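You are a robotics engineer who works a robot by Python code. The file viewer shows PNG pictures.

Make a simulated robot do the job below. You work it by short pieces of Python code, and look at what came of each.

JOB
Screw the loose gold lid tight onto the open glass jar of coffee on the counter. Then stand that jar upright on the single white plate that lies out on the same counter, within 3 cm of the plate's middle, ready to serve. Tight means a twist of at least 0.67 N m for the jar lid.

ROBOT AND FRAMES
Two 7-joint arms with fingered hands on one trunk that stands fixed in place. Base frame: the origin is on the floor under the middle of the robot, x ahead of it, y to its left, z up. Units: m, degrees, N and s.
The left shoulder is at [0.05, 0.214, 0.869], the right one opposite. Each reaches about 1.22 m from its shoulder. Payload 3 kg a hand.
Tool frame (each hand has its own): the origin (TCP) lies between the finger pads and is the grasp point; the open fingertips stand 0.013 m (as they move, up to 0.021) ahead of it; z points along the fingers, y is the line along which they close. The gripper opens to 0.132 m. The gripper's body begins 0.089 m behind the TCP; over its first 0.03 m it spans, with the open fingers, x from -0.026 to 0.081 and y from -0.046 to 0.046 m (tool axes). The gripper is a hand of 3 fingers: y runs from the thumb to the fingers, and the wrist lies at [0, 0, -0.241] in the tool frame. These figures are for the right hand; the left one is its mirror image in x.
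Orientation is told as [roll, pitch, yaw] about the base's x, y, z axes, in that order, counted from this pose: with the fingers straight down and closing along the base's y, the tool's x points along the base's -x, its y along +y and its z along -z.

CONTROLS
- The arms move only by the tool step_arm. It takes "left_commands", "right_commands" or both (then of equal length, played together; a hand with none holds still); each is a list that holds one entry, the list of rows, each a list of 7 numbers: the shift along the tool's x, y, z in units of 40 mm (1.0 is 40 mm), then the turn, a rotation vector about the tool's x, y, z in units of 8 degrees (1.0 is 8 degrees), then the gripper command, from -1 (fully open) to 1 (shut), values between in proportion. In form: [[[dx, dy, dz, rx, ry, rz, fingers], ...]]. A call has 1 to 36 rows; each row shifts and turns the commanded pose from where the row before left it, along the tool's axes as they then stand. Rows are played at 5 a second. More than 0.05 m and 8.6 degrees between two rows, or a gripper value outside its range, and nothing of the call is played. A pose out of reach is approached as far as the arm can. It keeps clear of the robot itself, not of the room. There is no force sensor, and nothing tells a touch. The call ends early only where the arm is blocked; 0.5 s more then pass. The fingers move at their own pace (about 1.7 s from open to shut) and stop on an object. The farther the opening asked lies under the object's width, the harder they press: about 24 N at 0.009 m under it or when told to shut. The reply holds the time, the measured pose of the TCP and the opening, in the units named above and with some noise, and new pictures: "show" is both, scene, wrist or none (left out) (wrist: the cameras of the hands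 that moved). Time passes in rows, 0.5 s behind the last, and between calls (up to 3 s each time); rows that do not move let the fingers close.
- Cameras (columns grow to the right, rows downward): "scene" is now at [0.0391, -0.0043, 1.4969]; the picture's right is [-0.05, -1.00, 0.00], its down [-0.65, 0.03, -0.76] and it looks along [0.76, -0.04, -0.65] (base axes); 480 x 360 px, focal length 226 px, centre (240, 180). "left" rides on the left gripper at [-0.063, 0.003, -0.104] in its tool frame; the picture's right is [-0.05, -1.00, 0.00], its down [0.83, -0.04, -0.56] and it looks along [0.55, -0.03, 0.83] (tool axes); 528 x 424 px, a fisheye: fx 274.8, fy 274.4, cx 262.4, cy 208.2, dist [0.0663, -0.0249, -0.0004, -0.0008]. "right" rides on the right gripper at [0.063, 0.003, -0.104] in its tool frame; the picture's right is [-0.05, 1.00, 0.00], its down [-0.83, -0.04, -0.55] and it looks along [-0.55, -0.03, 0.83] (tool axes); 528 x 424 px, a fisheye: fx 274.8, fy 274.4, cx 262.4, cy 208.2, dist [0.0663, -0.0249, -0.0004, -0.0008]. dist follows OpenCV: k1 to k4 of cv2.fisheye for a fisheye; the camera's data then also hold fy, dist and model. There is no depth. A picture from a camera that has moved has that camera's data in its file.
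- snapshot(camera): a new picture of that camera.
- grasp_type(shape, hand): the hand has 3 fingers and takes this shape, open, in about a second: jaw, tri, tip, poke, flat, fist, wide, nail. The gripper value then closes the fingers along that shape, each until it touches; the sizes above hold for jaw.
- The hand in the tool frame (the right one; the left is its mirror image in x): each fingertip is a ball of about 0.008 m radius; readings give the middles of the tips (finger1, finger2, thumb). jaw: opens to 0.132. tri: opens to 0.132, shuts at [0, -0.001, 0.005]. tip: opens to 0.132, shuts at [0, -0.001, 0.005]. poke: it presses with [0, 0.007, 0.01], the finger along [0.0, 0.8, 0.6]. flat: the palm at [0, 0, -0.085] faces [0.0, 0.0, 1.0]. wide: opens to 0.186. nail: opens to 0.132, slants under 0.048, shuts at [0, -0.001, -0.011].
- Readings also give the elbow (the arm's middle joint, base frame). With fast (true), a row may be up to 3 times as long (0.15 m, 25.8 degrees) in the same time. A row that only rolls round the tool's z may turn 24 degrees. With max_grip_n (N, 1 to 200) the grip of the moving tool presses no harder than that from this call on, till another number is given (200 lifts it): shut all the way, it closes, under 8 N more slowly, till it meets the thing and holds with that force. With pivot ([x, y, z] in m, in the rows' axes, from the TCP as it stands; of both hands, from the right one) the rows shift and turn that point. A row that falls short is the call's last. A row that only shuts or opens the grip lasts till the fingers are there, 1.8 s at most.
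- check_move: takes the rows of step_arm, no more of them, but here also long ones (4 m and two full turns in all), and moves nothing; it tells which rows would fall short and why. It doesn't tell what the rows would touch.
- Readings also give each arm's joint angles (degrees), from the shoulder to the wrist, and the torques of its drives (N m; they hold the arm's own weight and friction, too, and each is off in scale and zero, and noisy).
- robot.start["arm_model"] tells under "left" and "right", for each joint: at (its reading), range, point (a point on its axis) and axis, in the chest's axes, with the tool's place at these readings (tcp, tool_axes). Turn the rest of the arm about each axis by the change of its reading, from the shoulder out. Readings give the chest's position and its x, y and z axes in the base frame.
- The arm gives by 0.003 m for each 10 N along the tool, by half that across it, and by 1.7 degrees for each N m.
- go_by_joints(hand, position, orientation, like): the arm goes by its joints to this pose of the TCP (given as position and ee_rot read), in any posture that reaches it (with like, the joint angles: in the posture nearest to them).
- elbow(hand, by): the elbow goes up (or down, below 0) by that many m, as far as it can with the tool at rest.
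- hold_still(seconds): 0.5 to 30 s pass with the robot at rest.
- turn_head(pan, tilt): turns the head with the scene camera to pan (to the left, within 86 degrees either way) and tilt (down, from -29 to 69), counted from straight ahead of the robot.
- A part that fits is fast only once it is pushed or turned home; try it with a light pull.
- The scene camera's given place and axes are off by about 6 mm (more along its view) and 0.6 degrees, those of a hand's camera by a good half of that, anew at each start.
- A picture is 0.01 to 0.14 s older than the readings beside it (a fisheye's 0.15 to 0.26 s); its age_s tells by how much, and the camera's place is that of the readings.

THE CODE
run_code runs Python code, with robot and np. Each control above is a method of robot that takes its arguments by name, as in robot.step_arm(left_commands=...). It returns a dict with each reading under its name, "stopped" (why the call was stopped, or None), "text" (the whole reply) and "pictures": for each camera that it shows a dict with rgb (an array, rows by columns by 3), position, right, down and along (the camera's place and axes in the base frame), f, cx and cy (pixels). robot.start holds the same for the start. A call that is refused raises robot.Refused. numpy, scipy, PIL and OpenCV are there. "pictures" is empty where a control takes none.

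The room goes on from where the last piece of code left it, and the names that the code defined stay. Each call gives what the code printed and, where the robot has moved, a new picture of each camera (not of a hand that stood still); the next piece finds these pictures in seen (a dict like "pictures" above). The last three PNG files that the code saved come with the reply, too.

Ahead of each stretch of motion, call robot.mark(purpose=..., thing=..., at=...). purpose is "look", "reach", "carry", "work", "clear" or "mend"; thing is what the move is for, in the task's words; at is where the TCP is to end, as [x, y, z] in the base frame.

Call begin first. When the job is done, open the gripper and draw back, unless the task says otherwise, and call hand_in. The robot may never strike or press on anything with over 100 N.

Request:
begin()

```text
The code runs in /workdir/runs/start0.
clock: 0.0
left_position: [0.5247, 0.0984, 1.1393]
left_ee_rot: [0.0, -0.1, -12.6]
left_gripper_width: 0.1317
left_shape: jaw
left_fingertips: [[-0.0122, 0.0737, 0.005], [0.0122, 0.0739, 0.0053], [0.0007, -0.0754, 0.0036]]
left_joint angles: [-5.7, 4.5, -5.2, 17.7, 10.2, 31.9, 86.6]
left_joint torques: [0.26, -12.83, 2.04, -4.47, 0.05, 0.02, 0.01]
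left_elbow: [0.2795, 0.1378, 1.4655]
right_position: [0.5377, -0.3296, 1.1131]
right_ee_rot: [-0.1, -0.1, -12.5]
right_gripper_width: 0.1321
right_shape: jaw
right_fingertips: [[0.0117, 0.0741, 0.0053], [-0.0113, 0.074, 0.0052], [-0.0006, -0.075, 0.0041]]
right_joint angles: [17.7, 5.1, -3.1, 18.4, 6.0, 30.2, -93.4]
right_joint torques: [0.62, -14.16, 2.59, -3.53, 0.03, -0.04, -0.07]
right_elbow: [0.3001, -0.2632, 1.4567]
chest position: [-0.0003, 0.0009, 0.9538]
chest axes: [[1.0, 0.0, 0.0], [0.0, 1.0, 0.0], [0.0, 0.0, 1.0]]
head pan, tilt: [-2.7, 40.4]
at 0 s; pictures: scene, right, left
```

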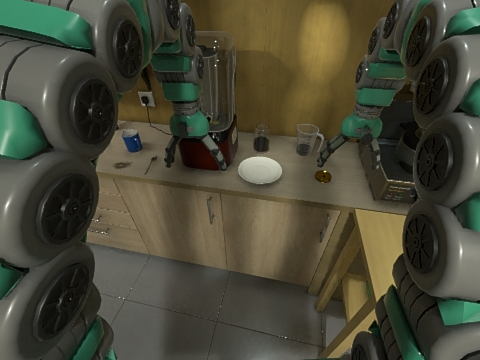

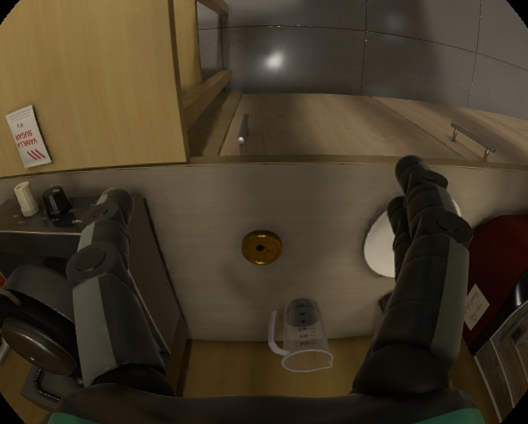

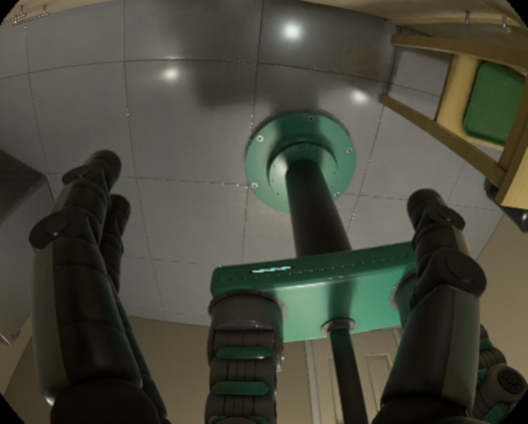

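```python
import cv2, json
from PIL import Image
S=robot.start
print(S.keys())
for k,v in S['pictures'].items():
    print(k,{a:(b if a!='rgb' else b.shape) for a,b in v.items()})
print(S['arm_model'])
def save(p,name,box=None,scale=3):
    im=Image.fromarray(np.asarray(p['rgb']).astype(np.uint8))
    if box: im=im.crop(box)
    im=im.resize((int(im.width*scale),int(im.height*scale)),Image.BICUBIC)
    im.save(name)
save(S['pictures']['scene'],'a.png',(170,80,400,230),5)
save(S['pictures']['right'],'b.png',None,2)
save(S['pictures']['scene'],'c.png',None,2.5)
```

```text
dict_keys(['stopped', 'text', 'clock', 'left_position', 'left_ee_rot', 'left_gripper_width', 'left_shape', 'left_fingertips', 'left_joint angles', 'left_joint torques', 'left_elbow', 'right_position', 'right_ee_rot', 'right_gripper_width', 'right_shape', 'right_fingertips', 'right_joint angles', 'right_joint torques', 'right_elbow', 'chest position', 'chest axes', 'head pan, tilt', 'pictures', 'arm_model'])
scene {'position': array([ 0.0391, -0.0043,  1.4969]), 'right': array([-0.0479, -0.9989,  0.    ]), 'down': array([-0.6473,  0.031 , -0.7616]), 'along': array([ 0.7608, -0.0365, -0.648 ]), 'f': 225.9, 'cx': 240.0, 'cy': 180.0, 'age_s': 0.037, 'rgb': (360, 480, 3)}
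right {'position': array([ 0.4758, -0.3121,  1.2177]), 'right': array([ 2.679e-01,  9.634e-01, -7.000e-04]), 'down': array([ 0.801 , -0.2224,  0.5557]), 'along': array([ 0.5353, -0.1494, -0.8314]), 'f': 274.8, 'cx': 262.4, 'cy': 208.2, 'fy': 274.4, 'dist': array([ 0.0663, -0.0249, -0.0004, -0.0008]), 'model': 'fisheye', 'age_s': 0.244, 'rgb': (424, 528, 3)}
left {'position': array([0.5868, 0.0878, 1.2444]), 'right': array([-1.673e-01, -9.859e-01,  6.000e-04]), 'down': array([-0.8207,  0.1395,  0.5541]), 'along': array([-0.5463,  0.0922, -0.8324]), 'f': 274.8, 'cx': 262.4, 'cy': 208.2, 'fy': 274.4, 'dist': array([ 0.0663, -0.0249, -0.0004, -0.0008]), 'model': 'fisheye', 'age_s': 0.201, 'rgb': (424, 528, 3)}
{'left': {'at': [-5.7, 4.5, -5.22, 17.65, 10.21, 31.87, 86.57], 'range': [[-141.0, 141.0], [-24.0, 37.0], [-36.0, 36.0], [-17.0, 37.0], [-164.0, 164.0], [-39.0, 39.0], [-172.0, 172.0]], 'point': [[0.05, 0.2137, -0.085], [0.0677, 0.212, 0.1504], [0.1022, 0.2016, 0.2974], [0.279, 0.1375, 0.5119], [0.3534, 0.1255, 0.5193], [0.5243, 0.0979, 0.4278], [0.5243, 0.0979, 0.3678]], 'axis': [[0.0, 0.0, 1.0], [0.2979, 2.9852, 0.0], [-1.9351, 0.1931, 0.467], [0.559, 3.8976, 0.7047], [-0.9825, 0.1585, -0.0974], [0.4779, 2.9617, -0.0004], [0.0004, 0.0001, 1.0]], 'slides': [False, False, False, False, False, False, False], 'tcp': [0.5242, 0.0979, 0.1864], 'tool_axes': [[-0.9759, 0.2181, 0.0004], [0.2181, 0.9759, -0.0002], [-0.0004, -0.0001, -1.0]]}, 'right': {'at': [17.72, 5.14, -3.09, 18.42, 5.97, 30.25, -93.44], 'range': [[-141.0, 141.0], [-24.0, 37.0], [-36.0, 36.0], [-17.0, 37.0], [-164.0, 164.0], [-39.0, 39.0], [-172.0, 172.0]], 'point': [[0.05, -0.2138, -0.085], [0.0694, -0.2199, 0.15], [0.109, -0.2283, 0.296], [0.3014, -0.2614, 0.5019], [0.3742, -0.2822, 0.503], [0.5373, -0.3289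, 0.4012], [0.5374, -0.3289, 0.3412]], 'axis': [[0.0, 0.0, -1.0], [0.913, 2.8577, 0.0], [1.8365, -0.5868, -0.532], [1.1011, 3.823, -0.4152], [0.9612, -0.2754, 0.014], [0.8261, 2.884, 0.0006], [0.0011, -0.0001, -1.0]], 'slides': [False, False, False, False, False, False, False], 'tcp': [0.5376, -0.329, 0.1599], 'tool_axes': [[-0.9761, 0.2173, -0.0011], [0.2173, 0.9761, 0.0001], [0.0011, -0.0001, -1.0]]}}
at 0 s; pictures: a.png, b.png, c.png
```

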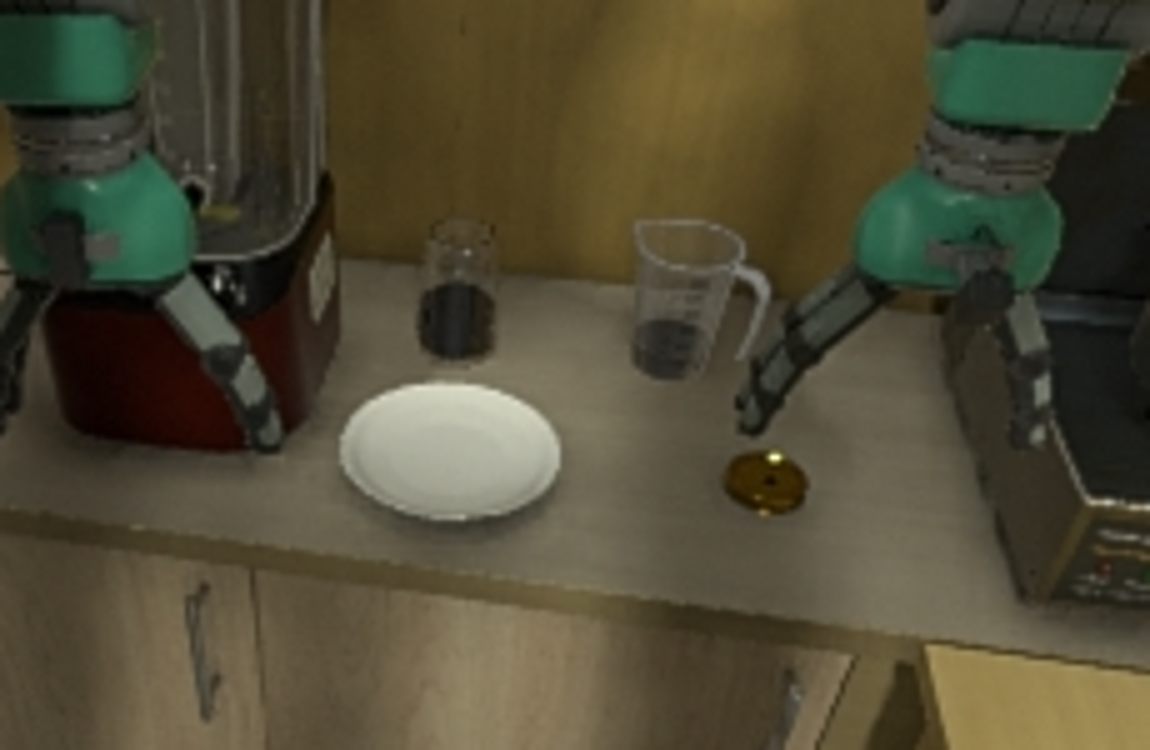

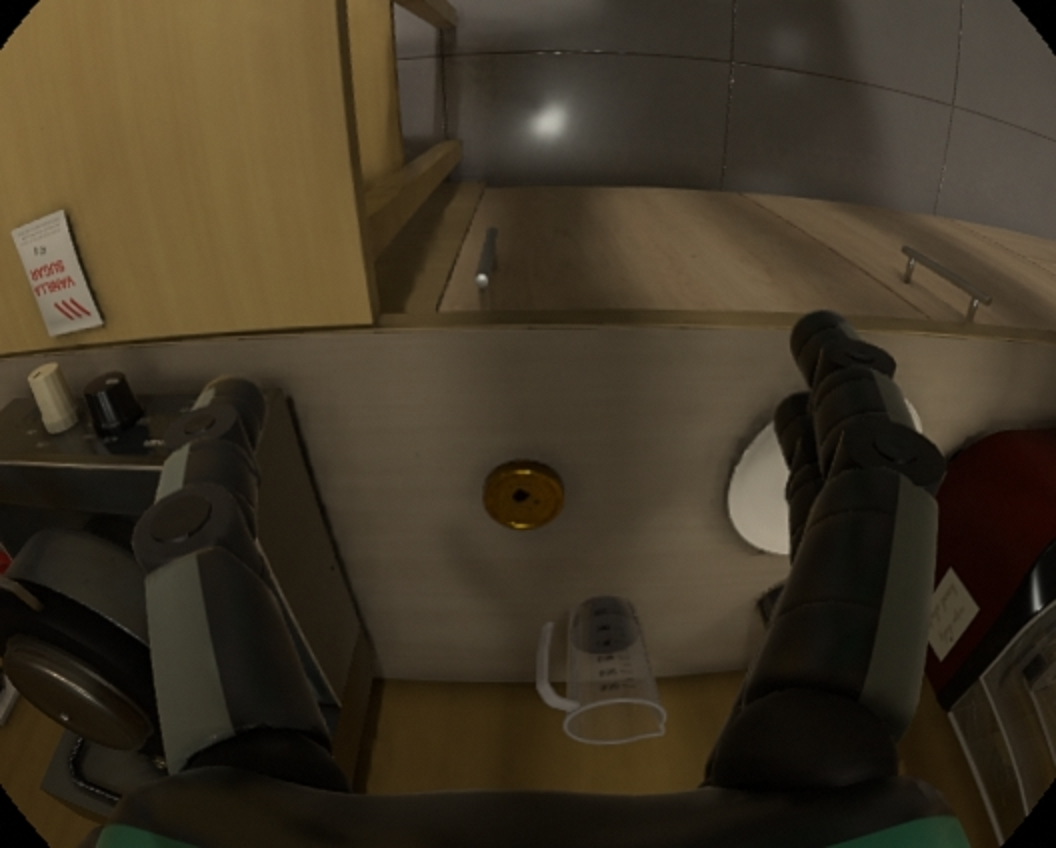

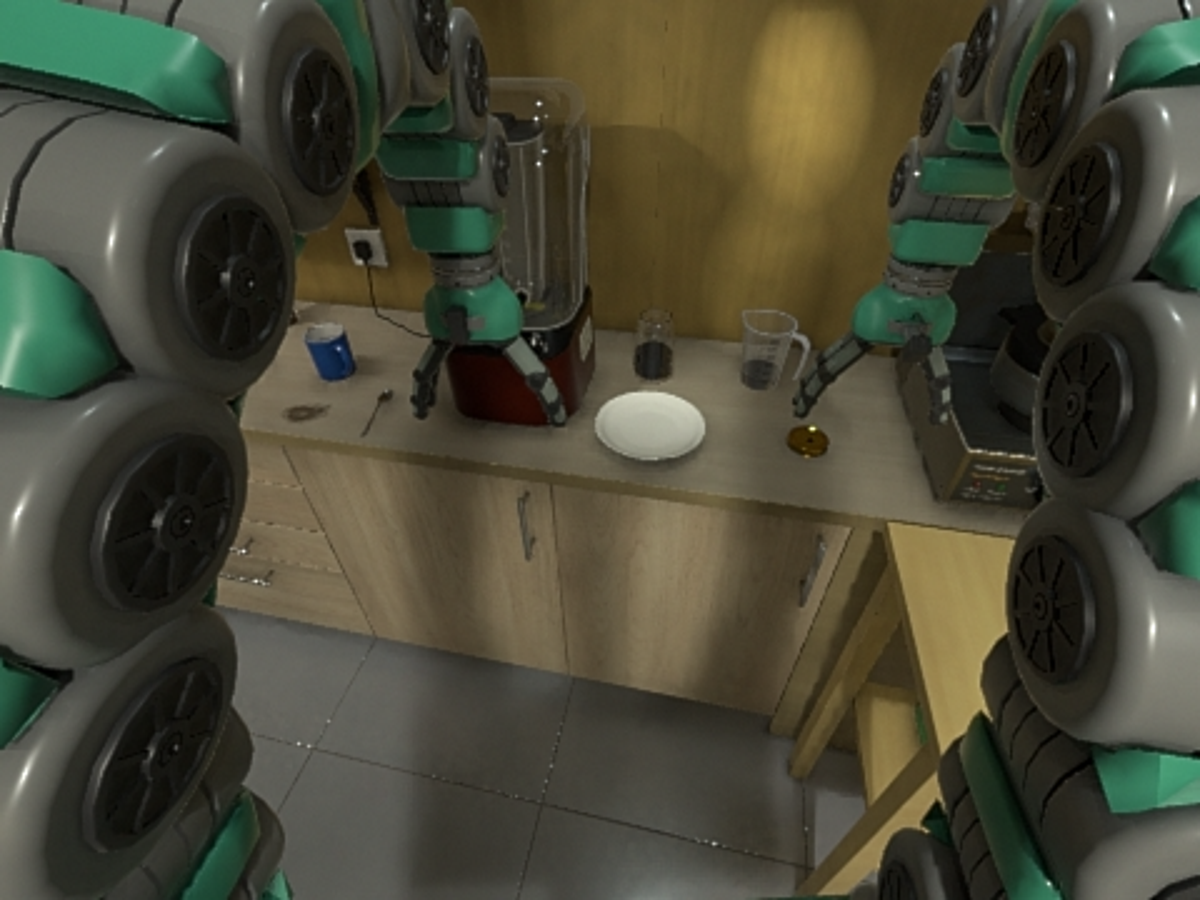

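```python
def ray(p,u,v):
    if p.get('model')=='fisheye':
        K=np.array([[p['f'],0,p['cx']],[0,p['fy'],p['cy']],[0,0,1.]])
        xd=(u-p['cx'])/p['f']; yd=(v-p['cy'])/p['fy']
        td=np.hypot(xd,yd); t=td; k=p['dist']
        for _ in range(30):
            t=td/(1+k[0]*t**2+k[1]*t**4+k[2]*t**6+k[3]*t**8)
        s=np.sin(t)/max(td,1e-9)
        d=xd*s*p['right']+yd*s*p['down']+np.cos(t)*p['along']
    else:
        d=(u-p['cx'])/p['f']*p['right']+(v-p['cy'])/p['f']*p['down']+p['along']
    return np.array(p['position']),d/np.linalg.norm(d)
def proj(p,X):
    X=np.atleast_2d(X)-p['position']
    x=X@p['right'];y=X@p['down'];z=X@p['along']
    if p.get('model')=='fisheye':
        r=np.hypot(x,y);t=np.arctan2(r,z);k=p['dist']
        td=t*(1+k[0]*t**2+k[1]*t**4+k[2]*t**6+k[3]*t**8)
        return np.c_[p['cx']+p['f']*td*x/r,p['cy']+p['fy']*td*y/r]
    return np.c_[p['cx']+p['f']*x/z,p['cy']+p['f']*y/z]
def onz(p,u,v,z):
    o,d=ray(p,u,v); return o+d*(z-o[2])/d[2]
def tri(rs):
    A=np.zeros((3,3));b=np.zeros(3)
    for o,d in rs:
        M=np.eye(3)-np.outer(d,d);A+=M;b+=M@o
    X=np.linalg.solve(A,b)
    return X,[round(float(np.linalg.norm(np.cross(X-o,d))),4) for o,d in rs]
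np.set_printoptions(precision=4,suppress=True)
sc=S['pictures']['scene'];rc=S['pictures']['right']
def avg(cam,n=8):
    ims=[]
    for i in range(n):
        r=robot.snapshot(camera=cam); p=r['pictures'][cam]; ims.append(p['rgb'].astype(float))
    p=dict(p); p['rgb']=np.mean(ims,0); return p
sc=avg('scene'); rc=avg('right')
print(sc['position'],rc['position'])
def crop(p,name,box,scale,gamma=1.0,grid=10):
    a=np.asarray(p['rgb']).astype(float)
    a=(255*(a/255)**gamma).clip(0,255).astype(np.uint8)
    im=Image.fromarray(a).crop(box)
    im=np.array(im.resize((int(im.width*scale),int(im.height*scale)),Image.BICUBIC))
    if grid:
        for x in range((box[0]//grid+1)*grid,box[2],grid):
            X=int((x-box[0]+.5)*scale); cv2.line(im,(X,0),(X,8),(255,255,0),1); cv2.putText(im,str(x),(X-12,20),0,.4,(255,255,0),1)
        for y in range((box[1]//grid+1)*grid,box[3],grid):
            Y=int((y-box[1]+.5)*scale); cv2.line(im,(0,Y),(8,Y),(255,255,0),1); cv2.putText(im,str(y),(10,Y+4),0,.4,(255,255,0),1)
    Image.fromarray(im).save(name); return im
crop(sc,'a.png',(225,110,345,200),10,0.8)
crop(rc,'b.png',(220,210,400,390),6,0.7)
print(tri([ray(sc,323,176),ray(rc,261.5,247)]))
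print(tri([ray(sc,355,208.5),ray(rc,187,163)]))
print(robot.snapshot(camera='left')['text'])
```

```text
[ 0.0391 -0.0043  1.4969] [ 0.4758 -0.3121  1.2177]
(array([ 0.7608, -0.392 ,  0.8887]), [0.0014, 0.0014])
(array([ 0.5988, -0.4626,  0.8621]), [0.0034, 0.0034])
taken
at 0 s; pictures: a.png, b.png
```

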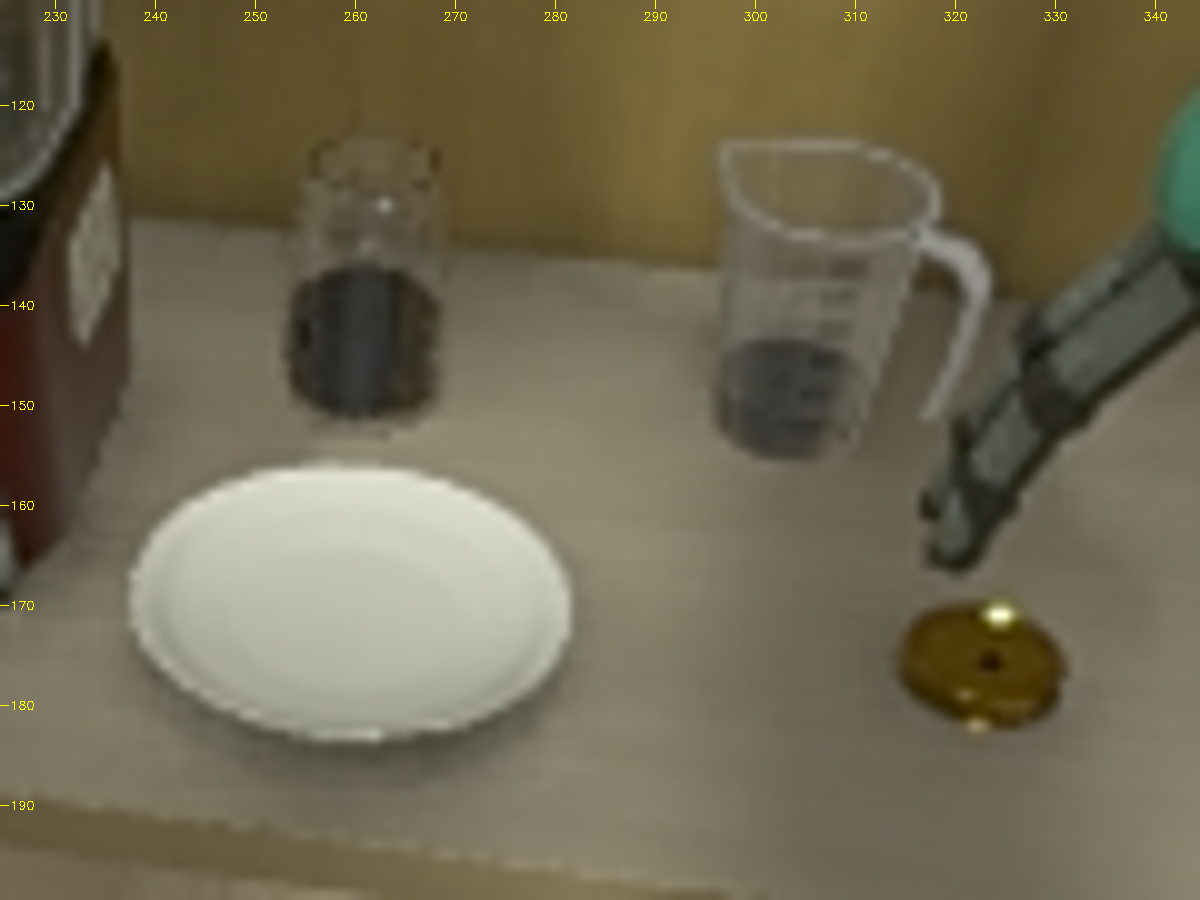

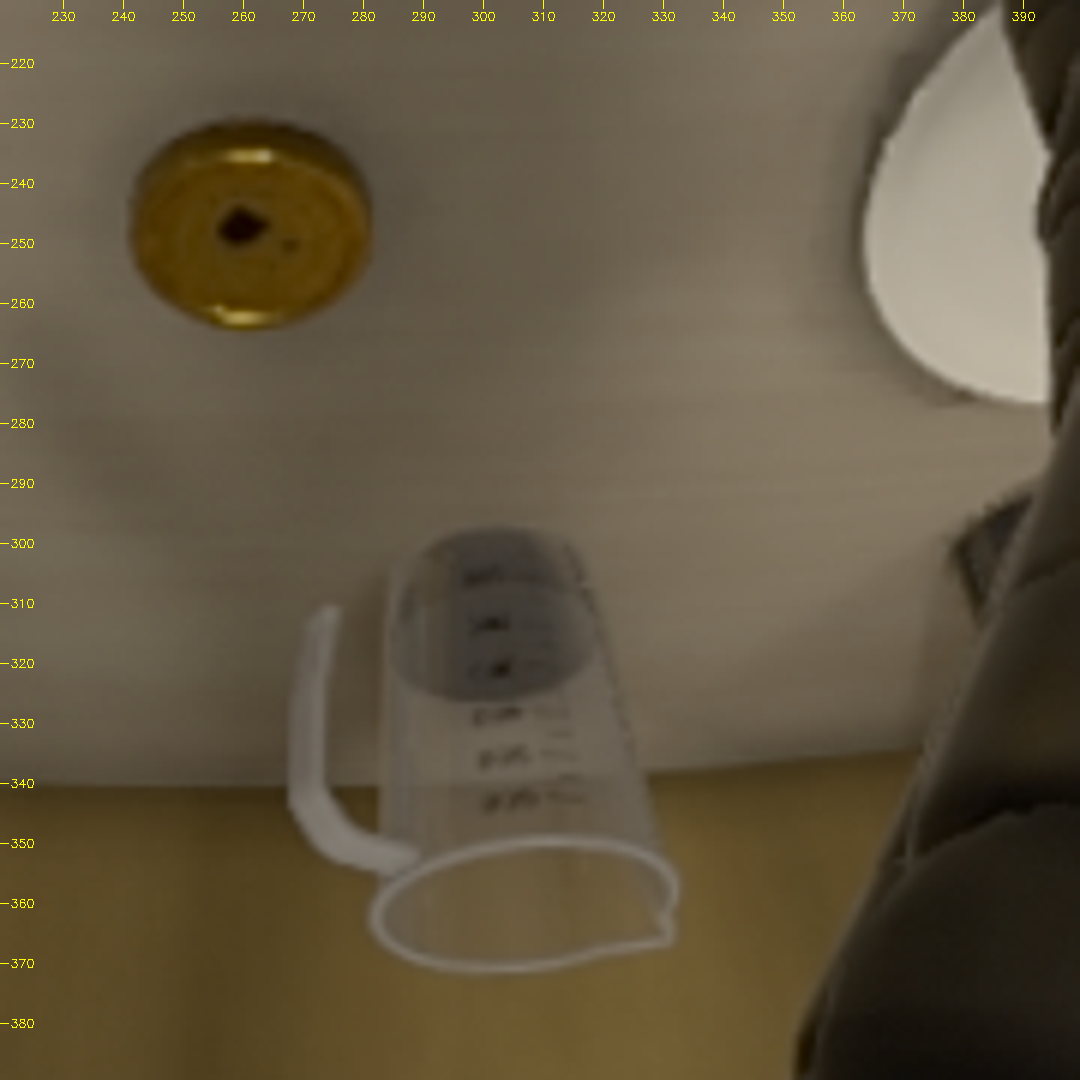

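```python
print('spout',tri([ray(sc,297,124.3),ray(rc,331,366)]))
print('handle tip',tri([ray(sc,317.5,151),ray(rc,274.5,311)]))
print('spot',tri([ray(sc,323.5,175.6),ray(rc,259.8,247.2)]))
from scipy.optimize import least_squares
def edge_pts(p,c,rmin,rmax,angs,chan=None,sign=-1,ay=1.0):
    a=np.asarray(p['rgb']).astype(np.float32)
    g=a.mean(2) if chan is None else chan(a)
    out=[]
    for t in angs:
        rs=np.arange(rmin,rmax,0.1)
        xs=c[0]+rs*np.cos(t);ys=c[1]+ay*rs*np.sin(t)
        v=cv2.remap(g.astype(np.float32),xs[None].astype(np.float32),ys[None].astype(np.float32),cv2.INTER_CUBIC)[0]
        dv=np.convolve(np.gradient(v),np.ones(7)/7,'same')*sign
        i=np.argmax(dv[4:-4])+4; out.append((xs[i],ys[i]))
    return np.array(out)
ps=edge_pts(sc,(259.5,169.5),18,27,np.linspace(0,2*np.pi,40,endpoint=False),ay=0.63)
pr=edge_pts(rc,(400,245),25,45,np.radians(np.linspace(105,235,20)))
def circ_res(p,pts,c,r):
    P=np.array([onz(p,u,v,c[2]) for u,v in pts]); return np.hypot(P[:,0]-c[0],P[:,1]-c[1])-r
f=least_squares(lambda q:np.r_[circ_res(sc,ps,q[:3],q[3]),circ_res(rc,pr,q[:3],q[3])],[.8,-.1,.9,.09])
print('plate',f.x,np.std(f.fun))
for z in (0.86,0.87,0.88):
    print(z,'front edge sc',[onz(sc,u,v,z)[:2] for u,v in [(225,188.7),(260,194),(297,199)]],'rc',[onz(rc,u,v,z)[:2] for u,v in [(200,163.5),(300,162.5),(390,165)]])
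    print(z,'back edge sc',[onz(sc,u,v,z)[:2] for u,v in [(240,131.3),(280,135),(295,136.5)]],'rc',[onz(rc,u,v,z)[:2] for u,v in [(230,340),(280,340.3),(360,335.5)]])
    print('jar front',onz(sc,260.6,152.6,z),onz(sc,252.8,146,z),onz(sc,268.8,147,z))
crop(sc,'a.png',(240,112,285,160),22,0.8,5)
crop(rc,'b.png',(160,130,460,220),4,0.7)
crop(sc,'c.png',(150,20,300,200),6,0.7)
```

```text
spout (array([ 1.0225, -0.3243,  0.9936]), [0.0047, 0.0047])
handle tip (array([ 0.9028, -0.4062,  0.9175]), [0.0043, 0.0043])
spot (array([ 0.7592, -0.3936,  0.8913]), [0.0023, 0.0023])
plate [ 0.8275 -0.129   0.8859  0.0986] 0.002508814219882843
0.86 front edge sc [array([0.734 , 0.0249]), array([ 0.6955, -0.117 ]), array([ 0.6601, -0.2601])] rc [array([ 0.6074, -0.4422]), array([ 0.6449, -0.3038]), array([ 0.682 , -0.1702])]
0.86 back edge sc [array([ 1.2243, -0.0611]), array([ 1.1701, -0.2861]), array([ 1.1491, -0.3672])] rc [array([ 1.0755, -0.5652]), array([ 1.1094, -0.4419]), array([ 1.1634, -0.2371])]
jar front [ 0.9962 -0.1549  0.86  ] [ 1.0607 -0.121   0.86  ] [ 1.0468 -0.2041  0.86  ]
0.87 front edge sc [array([0.7231, 0.0244]), array([ 0.6852, -0.1152]), array([ 0.6503, -0.256 ])] rc [array([ 0.6037, -0.4385]), array([ 0.6402, -0.304 ]), array([ 0.6762, -0.1742])]
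0.87 back edge sc [array([ 1.2057, -0.0603]), array([ 1.1523, -0.2816]), array([ 1.1317, -0.3615])] rc [array([ 1.0587, -0.5581]), array([ 1.0917, -0.4383]), array([ 1.1442, -0.2392])]
jar front [ 0.9812 -0.1525  0.87  ] [ 1.0446 -0.1192  0.87  ] [ 1.031 -0.201  0.87 ]
0.88 front edge sc [array([0.7122, 0.024 ]), array([ 0.6749, -0.1135]), array([ 0.6406, -0.252 ])] rc [array([ 0.6001, -0.4349]), array([ 0.6354, -0.3042]), array([ 0.6705, -0.1781])]
0.88 back edge sc [array([ 1.1871, -0.0594]), array([ 1.1345, -0.2772]), array([ 1.1143, -0.3558])] rc [array([ 1.042 , -0.5511]), array([ 1.074 , -0.4346]), array([ 1.125 , -0.2413])]
jar front [ 0.9661 -0.1501  0.88  ] [ 1.0286 -0.1174  0.88  ] [ 1.0152 -0.1978  0.88  ]
at 0 s; pictures: a.png, b.png, c.png
```

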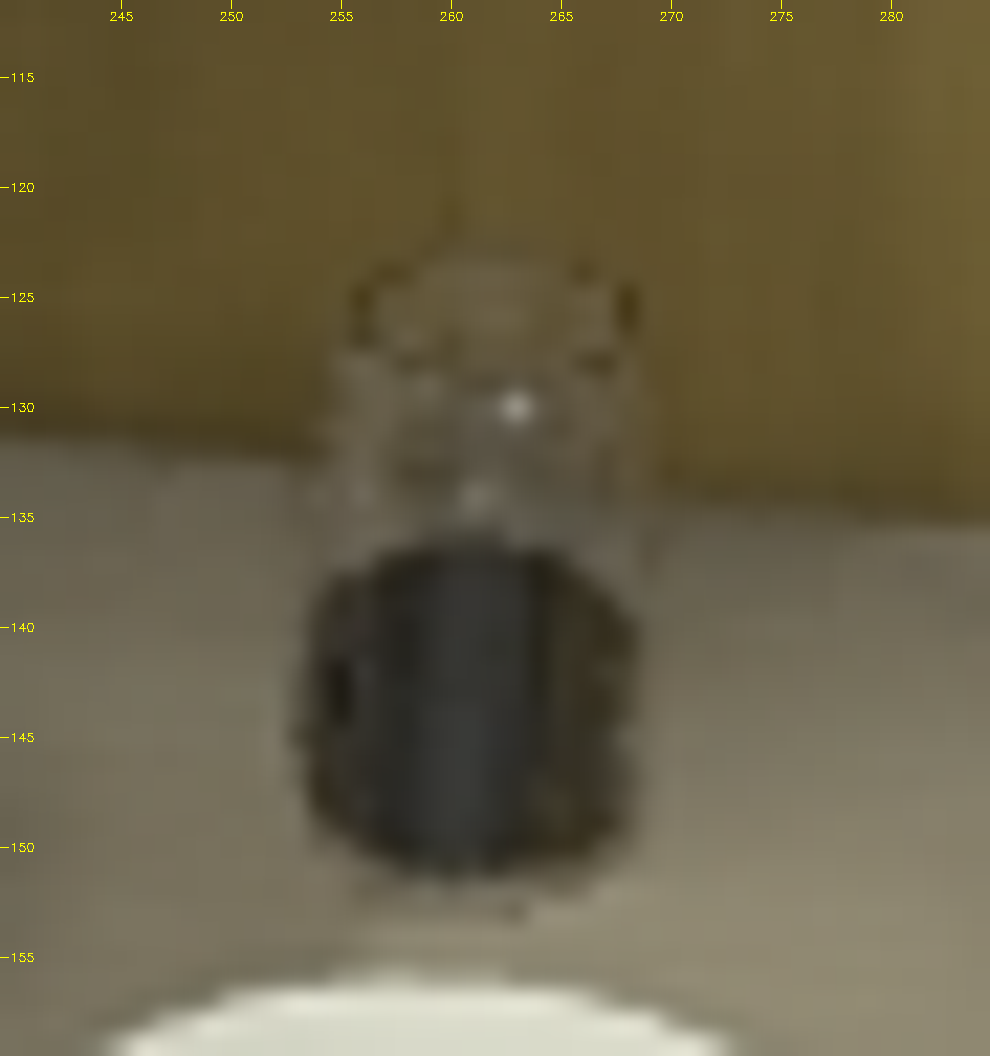

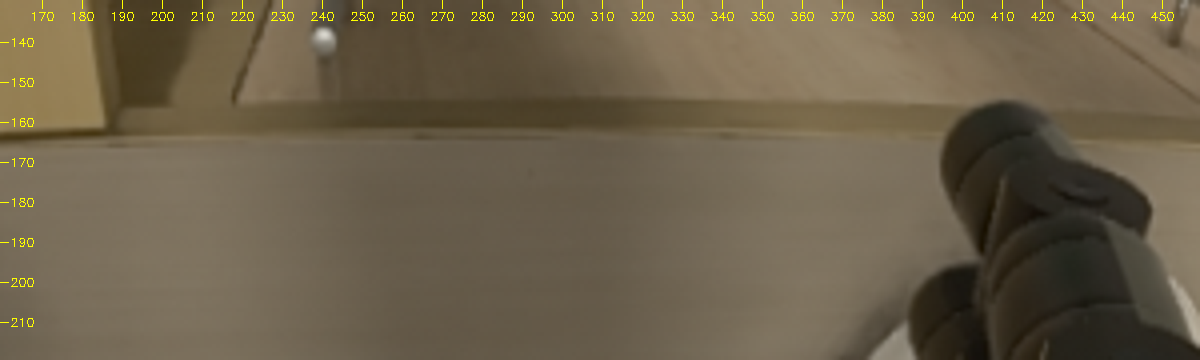

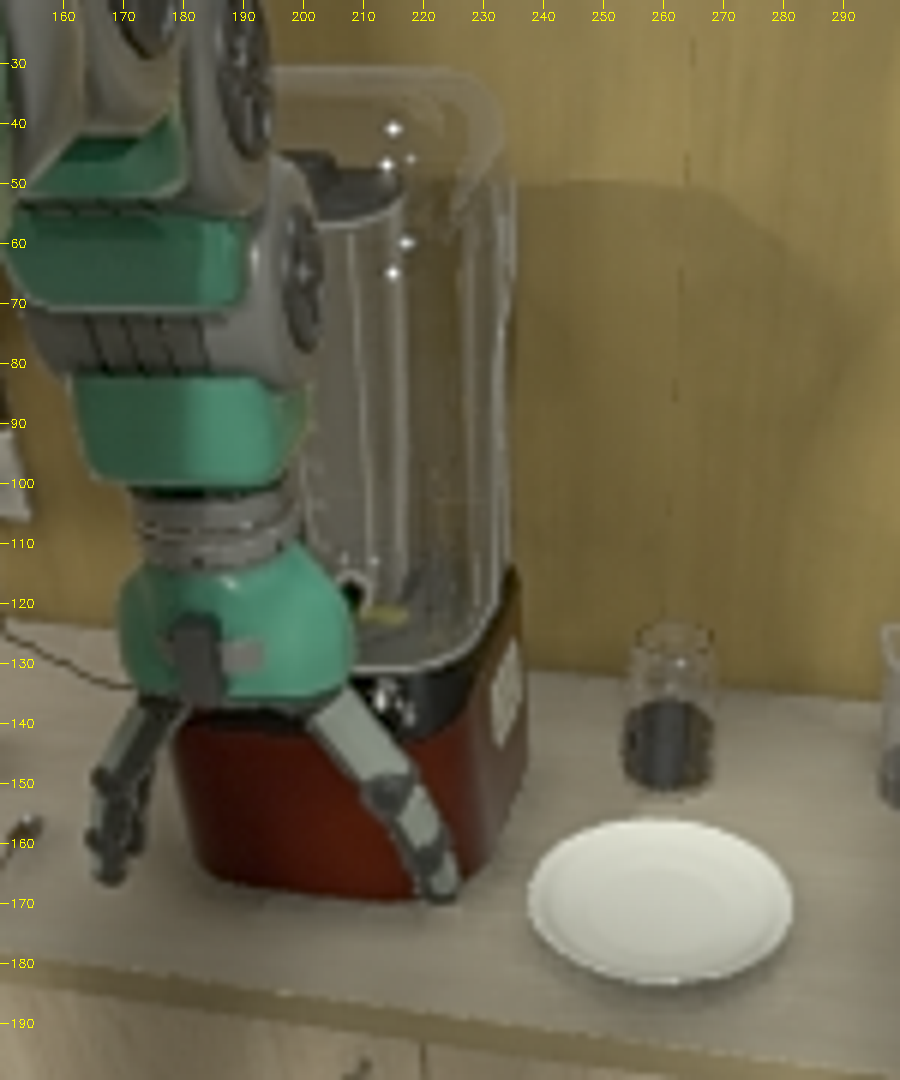

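```python
from scipy.spatial.transform import Rotation as Rot, Slerp
R0=np.diag([-1.,1,-1])
def Rof(e): return Rot.from_euler('xyz',e,degrees=True).as_matrix()@R0
def eof(R): return Rot.from_matrix(R@R0.T).as_euler('xyz',degrees=True)
def mark_pts(p,im,box,scale,X,col=(255,0,0)):
    for u,v in proj(p,X):
        cv2.circle(im,(int((u-box[0]+.5)*scale),int((v-box[1]+.5)*scale)),3,col,-1)
for h,box,n in (('left',(140,40,240,180),'a.png'),('right',(305,50,415,180),'b.png')):
    im=crop(sc,n,box,8,0.7)
    R=Rof(S[h+'_ee_rot']);p=np.array(S[h+'_position'])
    mark_pts(sc,im,box,8,[p+R@np.array(t) for t in S[h+'_fingertips']])
    mark_pts(sc,im,box,8,[p+R@np.array([0,0,z]) for z in (0,-.089,-.138,-.241)],(0,0,255))
    mark_pts(sc,im,box,8,[p+R@np.array([.028,0,z]) for z in (-.089,-.138)],(255,0,255))
    mark_pts(sc,im,box,8,[S['pictures'][h]['position']],(0,255,255))
    Image.fromarray(im).save(n)
def row(p0,Ra,p1,Rb,g):
    return list(Ra.T@(np.array(p1)-p0)/0.04)+list(np.degrees(Rot.from_matrix(Ra.T@Rb).as_rotvec())/8)+[float(g)]
cmd={h:[np.array(S[h+'_position'],float),Rof(S[h+'_ee_rot']),-1.0] for h in ('left','right')}
def chk(h,ways):
    p,R,g=cmd[h];rows=[]
    for q,e in ways:
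        Rb=Rof(e);rows.append(row(p,R,q,Rb,g));p=np.array(q);R=Rb
    r=robot.check_move(**{h+'_commands':[rows]});print(r['text']);return r
r=chk('left',[((0.68,-0.04,1.08),(0,-45,-16)),((0.83,-0.105,1.0),(0,-78,-16)),((1.01,-0.157,0.92),(0,-78,-16)),((0.98,-0.17,0.97),(0,-78,-18)),((0.76,-0.31,0.92),(0,-78,-35)),((0.828,-0.129,0.93),(0,-78,-24))])
print(r.keys())
r=chk('right',[((0.74,-0.39,1.0),(0,0,50)),((0.76,-0.39,0.89),(0,0,50)),((0.76,-0.39,1.05),(0,0,55)),((0.76,-0.31,1.0),(0,0,60)),((0.76,-0.31,1.0),(0,0,-50)),((0.76,-0.31,1.0),(0,0,-160)),((0.76,-0.31,1.0),(0,0,-260))])
```

```text
every row is in reach
left fingertips at the last pose, as now bent (base frame): [[0.864, -0.065, 0.941], [0.859, -0.063, 0.917], [0.8, -0.2, 0.93]]
dict_keys(['stopped', 'text', 'every row is in reach', 'left fingertips at the last pose, as now bent (base frame)', 'pictures'])
right hand would fall short: row 3 (row 3: joint 6 at its end (1 is at the shoulder); short by 0.011 m and 0.0 degrees; another posture of the arm reaches the last pose)
right fingertips at the last pose, as now bent (base frame): [[0.689, -0.334, 0.995], [0.685, -0.31, 0.996], [0.834, -0.296, 0.997]]
at 0 s; pictures: scene, a.png, b.png
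```

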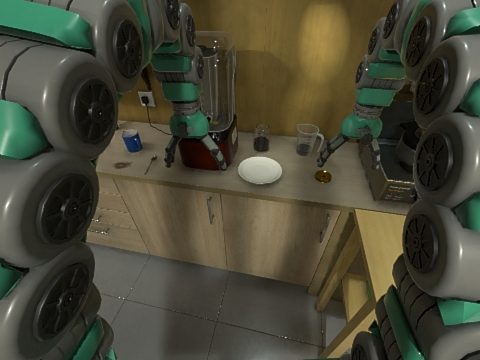

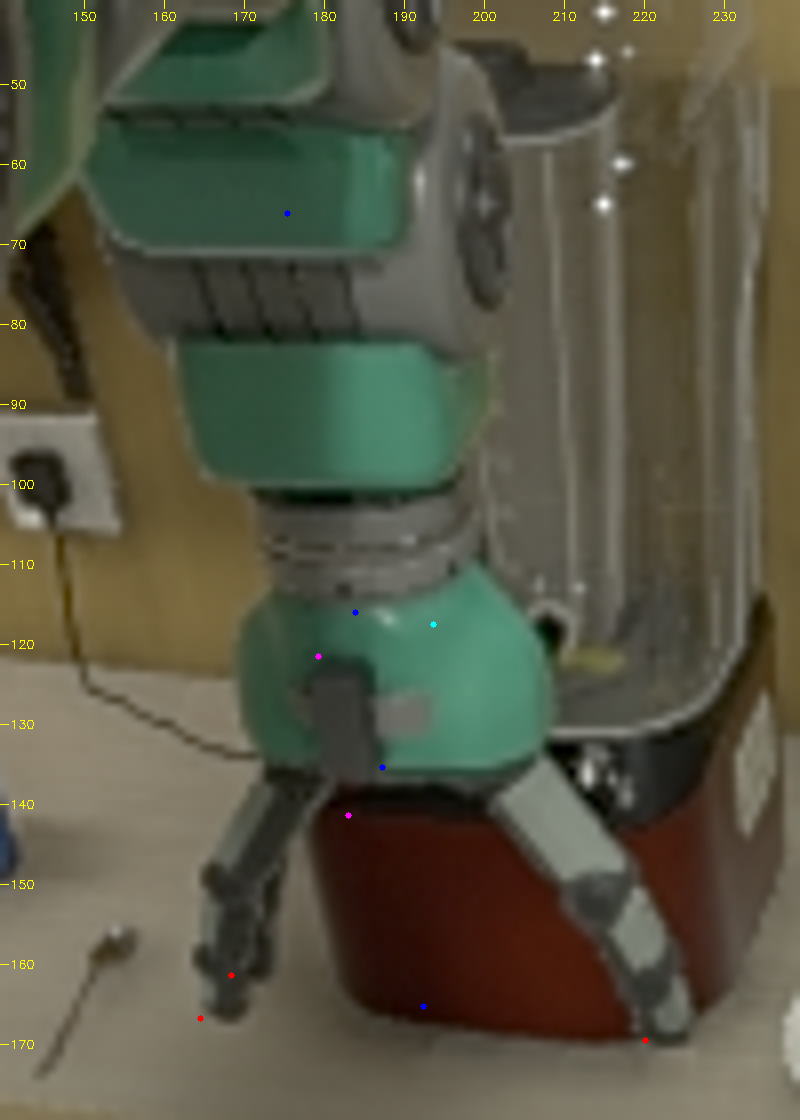

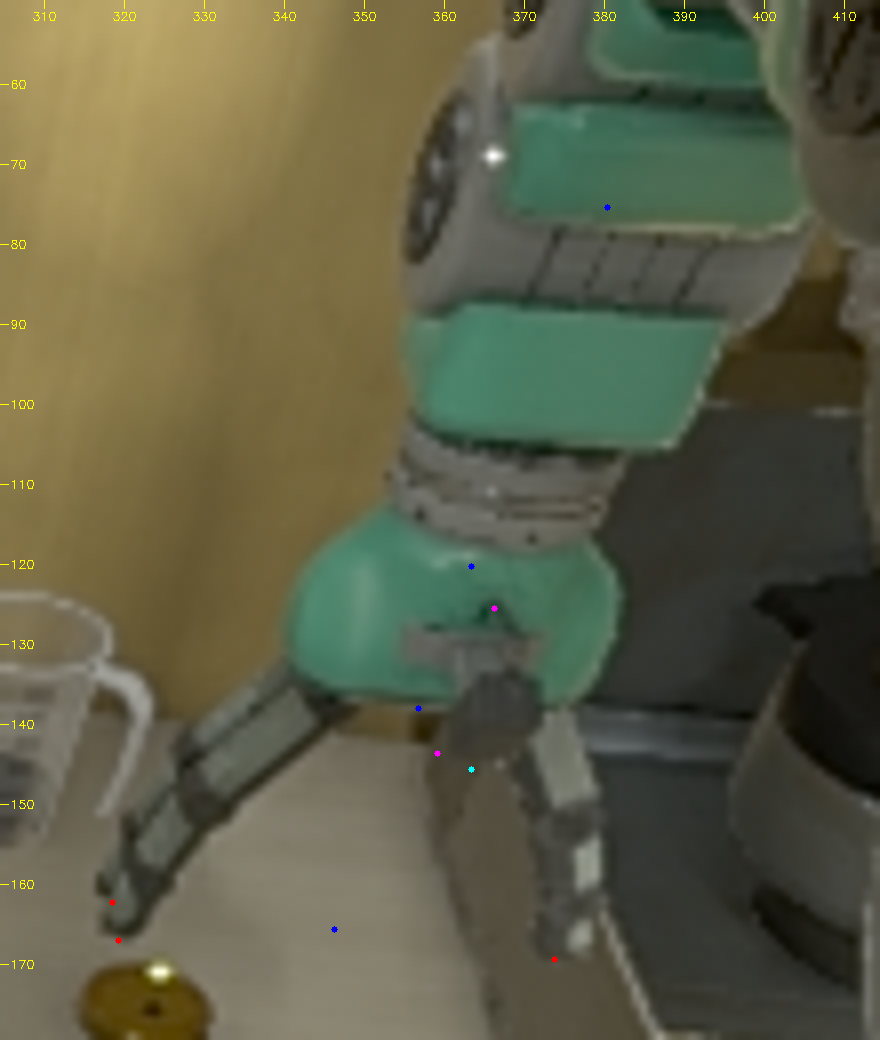

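```python
def chk(h,ways,pr=True):
    p,R,g=cmd[h];rows=[]
    for q,e in ways:
        Rb=Rof(e);rows.append(row(p,R,q,Rb,g));p=np.array(q);R=Rb
    r=robot.check_move(**{h+'_commands':[rows]})
    t=r['text'].split('\n')[0]
    if pr: print(t)
    return t
for xy in [(0.76,-0.39),(0.76,-0.31),(0.73,-0.32),(0.71,-0.33),(0.69,-0.34)]:
    for z in (1.0,1.03,1.06,1.09):
        print(xy,z,chk('right',[((0.70,-0.38,0.98),(0,0,50)),((*xy,z),(0,0,50))],False)[:130])
for yaw in (50,60,70,80,90):
    print(yaw,chk('right',[((0.70,-0.38,0.98),(0,0,30)),((0.76,-0.39,0.89),(0,0,yaw))],False)[:150])
    print(yaw,chk('right',[((0.70,-0.38,0.98),(0,0,30)),((0.72,-0.32,1.01),(0,0,yaw))],False)[:150])
for yaw in (-250,-260,-270,-280):
    print(yaw,chk('right',[((0.72,-0.32,1.01),(0,0,0)),((0.72,-0.32,1.01),(0,0,-120)),((0.72,-0.32,1.01),(0,0,yaw))],False)[:150])
```

```text
(0.76, -0.39) 1.0 every row is in reach
(0.76, -0.39) 1.03 every row is in reach
(0.76, -0.39) 1.06 right hand would fall short: row 2 (row 2: joint 6 at its end (1 is at the shoulder); short by 0.014 m and 0.0 degrees; no clear p
(0.76, -0.39) 1.09 right hand would fall short: row 2 (row 2: joint 6 at its end (1 is at the shoulder); short by 0.033 m and 0.0 degrees; no clear p
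(0.76, -0.31) 1.0 every row is in reach
(0.76, -0.31) 1.03 every row is in reach
(0.76, -0.31) 1.06 every row is in reach
(0.76, -0.31) 1.09 right hand would fall short: row 2 (row 2: joint 6 at its end (1 is at the shoulder); short by 0.024 m and 0.0 degrees; no clear p
(0.73, -0.32) 1.0 every row is in reach
(0.73, -0.32) 1.03 every row is in reach
(0.73, -0.32) 1.06 every row is in reach
(0.73, -0.32) 1.09 every row is in reach
(0.71, -0.33) 1.0 every row is in reach
(0.71, -0.33) 1.03 every row is in reach
(0.71, -0.33) 1.06 every row is in reach
(0.71, -0.33) 1.09 every row is in reach
(0.69, -0.34) 1.0 every row is in reach
(0.69, -0.34) 1.03 every row is in reach
(0.69, -0.34) 1.06 every row is in reach
(0.69, -0.34) 1.09 every row is in reach
50 every row is in reach
50 every row is in reach
60 every row is in reach
60 every row is in reach
70 every row is in reach
70 every row is in reach
80 every row is in reach
80 every row is in reach
90 right hand would fall short: row 2 (row 2: joint 6, 7 at its end (1 is at the shoulder); short by 0.011 m and 6.0 degrees; another posture of the arm 
90 every row is in reach
-250 every row is in reach
-260 every row is in reach
-270 every row is in reach
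-280 every row is in reach
at 0 s; pictures: scene
```

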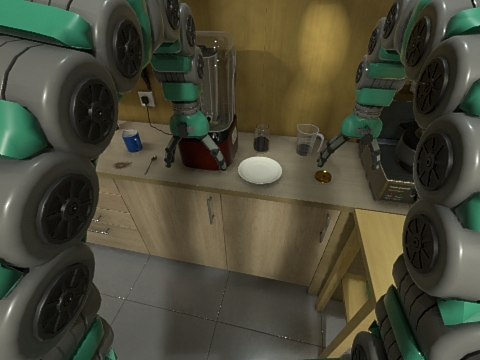

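```python
from scipy.special import comb
def gw(w): return float(np.clip(1-w/0.066,-1,1))
def bez(P,s):
    P=np.array(P,float);n=len(P)-1
    return sum(comb(n,i)*s**i*(1-s)**(n-i)*P[i] for i in range(n+1))
def ease(t): return 0.5-0.5*np.cos(np.pi*np.clip(t,0,1))
def path(h,ctrl,e=None,g=None,n=10,rot_span=(0,1),g_span=(0,1)):
    p0,Ra,g0=cmd[h]
    Rb=Ra if e is None else (Rof(e) if np.ndim(e)==1 else e)
    g=g0 if g is None else g
    rv=Rot.from_matrix(Ra.T@Rb).as_rotvec()
    out=[]
    for i in range(1,n+1):
        t=i/n
        sr=ease((t-rot_span[0])/(rot_span[1]-rot_span[0])); sg=np.clip((t-g_span[0])/(g_span[1]-g_span[0]),0,1)
        out.append((bez([p0]+list(ctrl),ease(t)),Ra@Rot.from_rotvec(rv*sr).as_matrix(),g0+(g-g0)*sg))
    return out
def rows_of(h,poses):
    p,R,g=cmd[h];rows=[]
    for q,Rb,g in poses:
        rows.append([float(x) for x in row(p,R,q,Rb,g)]);p=np.array(q);R=Rb
    return rows
last=S;log=[]
def report(r):
    print('t',r['clock'],'stopped',r['stopped'])
    for h in ('left','right'):
        if h+'_position' in r:
            Rm=Rof(r[h+'_ee_rot'])
            print(h,r[h+'_position'],r[h+'_ee_rot'],'w',r[h+'_gripper_width'],'| err mm',np.round(1000*(np.array(r[h+'_position'])-cmd[h][0]),1),'deg',np.round(np.degrees(Rot.from_matrix(Rm@cmd[h][1].T).as_rotvec()),2))
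            print('   q',r[h+'_joint angles'],'tau',r[h+'_joint torques'],'elb',r[h+'_elbow'],'tips',r[h+'_fingertips'])
def play(left=None,right=None,dry=False,quiet=False,**kw):
    global last
    a={}
    n=max(len(left or []),len(right or []))
    for h,P in (('left',left),('right',right)):
        if P:
            P=list(P)+[P[-1]]*(n-len(P))
            a[h+'_commands']=[rows_of(h,P)]
    if dry:
        for k,v in a.items():
            v=np.array(v[0]);print(k,len(v),'max step',np.linalg.norm(v[:,:3],axis=1).max()*.04,np.linalg.norm(v[:,3:6],axis=1).max()*8)
        print(robot.check_move(**a)['text']);return
    r=robot.step_arm(**a,**kw)
    for h,P in (('left',left),('right',right)):
        if P: cmd[h]=[np.array(P[-1][0]),P[-1][1],P[-1][2]]
    last=r;log.append(r)
    if not quiet: report(r)
    if r['stopped']: print(r['text'])
    return r
L=path('left',[(0.62,-0.02,1.10),(0.72,-0.075,1.03),(0.83,-0.105,0.995)],(0,-78,-15),gw(0.12),n=17)
Rr=path('right',[(0.68,-0.37,1.09),(0.755,-0.39,0.985)],(0,0,65),gw(0.09),n=17)
play(L,Rr,dry=True)
robot.mark(purpose='reach',thing='jar (left hand) and gold lid (right hand)',at=[0.83,-0.105,0.995])
r=play(L,Rr)
```

```text
left_commands 17 max step 0.036695558465836706 7.190573404477295
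right_commands 17 max step 0.023932821265489738 7.150815942816401
every row is in reach
left fingertips at the last pose, as now bent (base frame): [[0.855, -0.036, 1.006], [0.851, -0.034, 0.982], [0.814, -0.179, 0.994]]
right fingertips at the last pose, as now bent (base frame): [[0.683, -0.369, 0.981], [0.693, -0.347, 0.981], [0.823, -0.421, 0.981]]
t 3.9 stopped None
left [0.8295, -0.1052, 0.9972] [0.8, -77.9, -15.6] w 0.1192 | err mm [-0.5 -0.2  2.2] deg [0.19 0.05 0.18]
   q [-21.3, 13.5, -8.0, 26.5, 20.2, -14.6, 90.7] tau [-0.38, -18.65, 1.55, -4.43, 0.04, -0.63, 0.03] elb [0.4048, 0.0059, 1.2472] tips [[-0.0124, 0.0676, 0.0051], [0.0118, 0.0676, 0.0049], [-0.0001, -0.0691, 0.0044]]
right [0.7542, -0.3899, 0.9865] [-0.1, -0.4, 64.9] w 0.0907 | err mm [-0.8  0.1  1.5] deg [ 0.32 -0.26 -0.1 ]
   q [14.4, 19.3, -0.1, 5.1, 0.5, 33.8, -169.0] tau [0.39, -22.32, 1.36, -4.31, 0.06, 0.06, -0.04] elb [0.5109, -0.3345, 1.2901] tips [[0.0123, 0.0531, 0.0058], [-0.012, 0.0531, 0.0059], [-0.0004, -0.0528, 0.0035]]
at 4 s; pictures: scene, right, left
```

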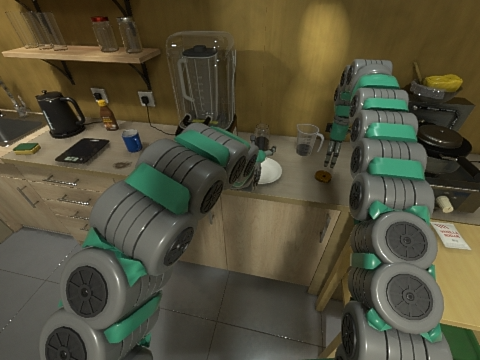

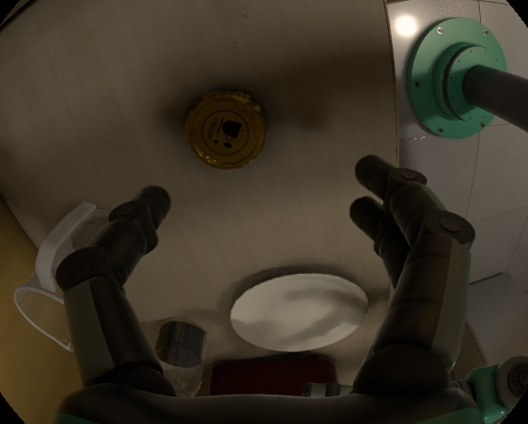

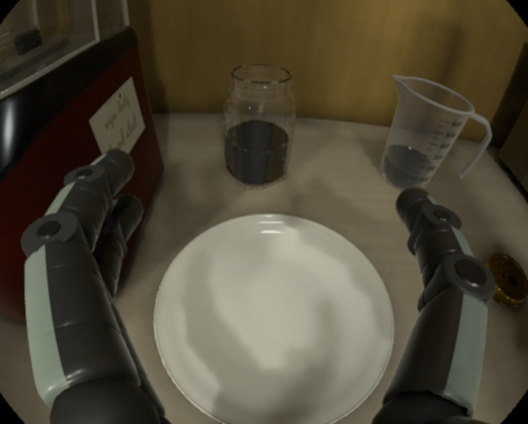

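```python
l1=avg('left',10);r1=avg('right',10);s1=avg('scene',6)
crop(l1,'a.png',(200,50,320,200),7,0.7)
crop(r1,'b.png',(175,78,280,180),10,0.55)
crop(r1,'c.png',(140,260,380,410),5,0.6)
print(l1['position'],r1['position'])
```

```text
[ 0.7459 -0.0786  1.0793] [ 0.7245 -0.4468  1.0885]
at 4 s; pictures: a.png, b.png, c.png
```

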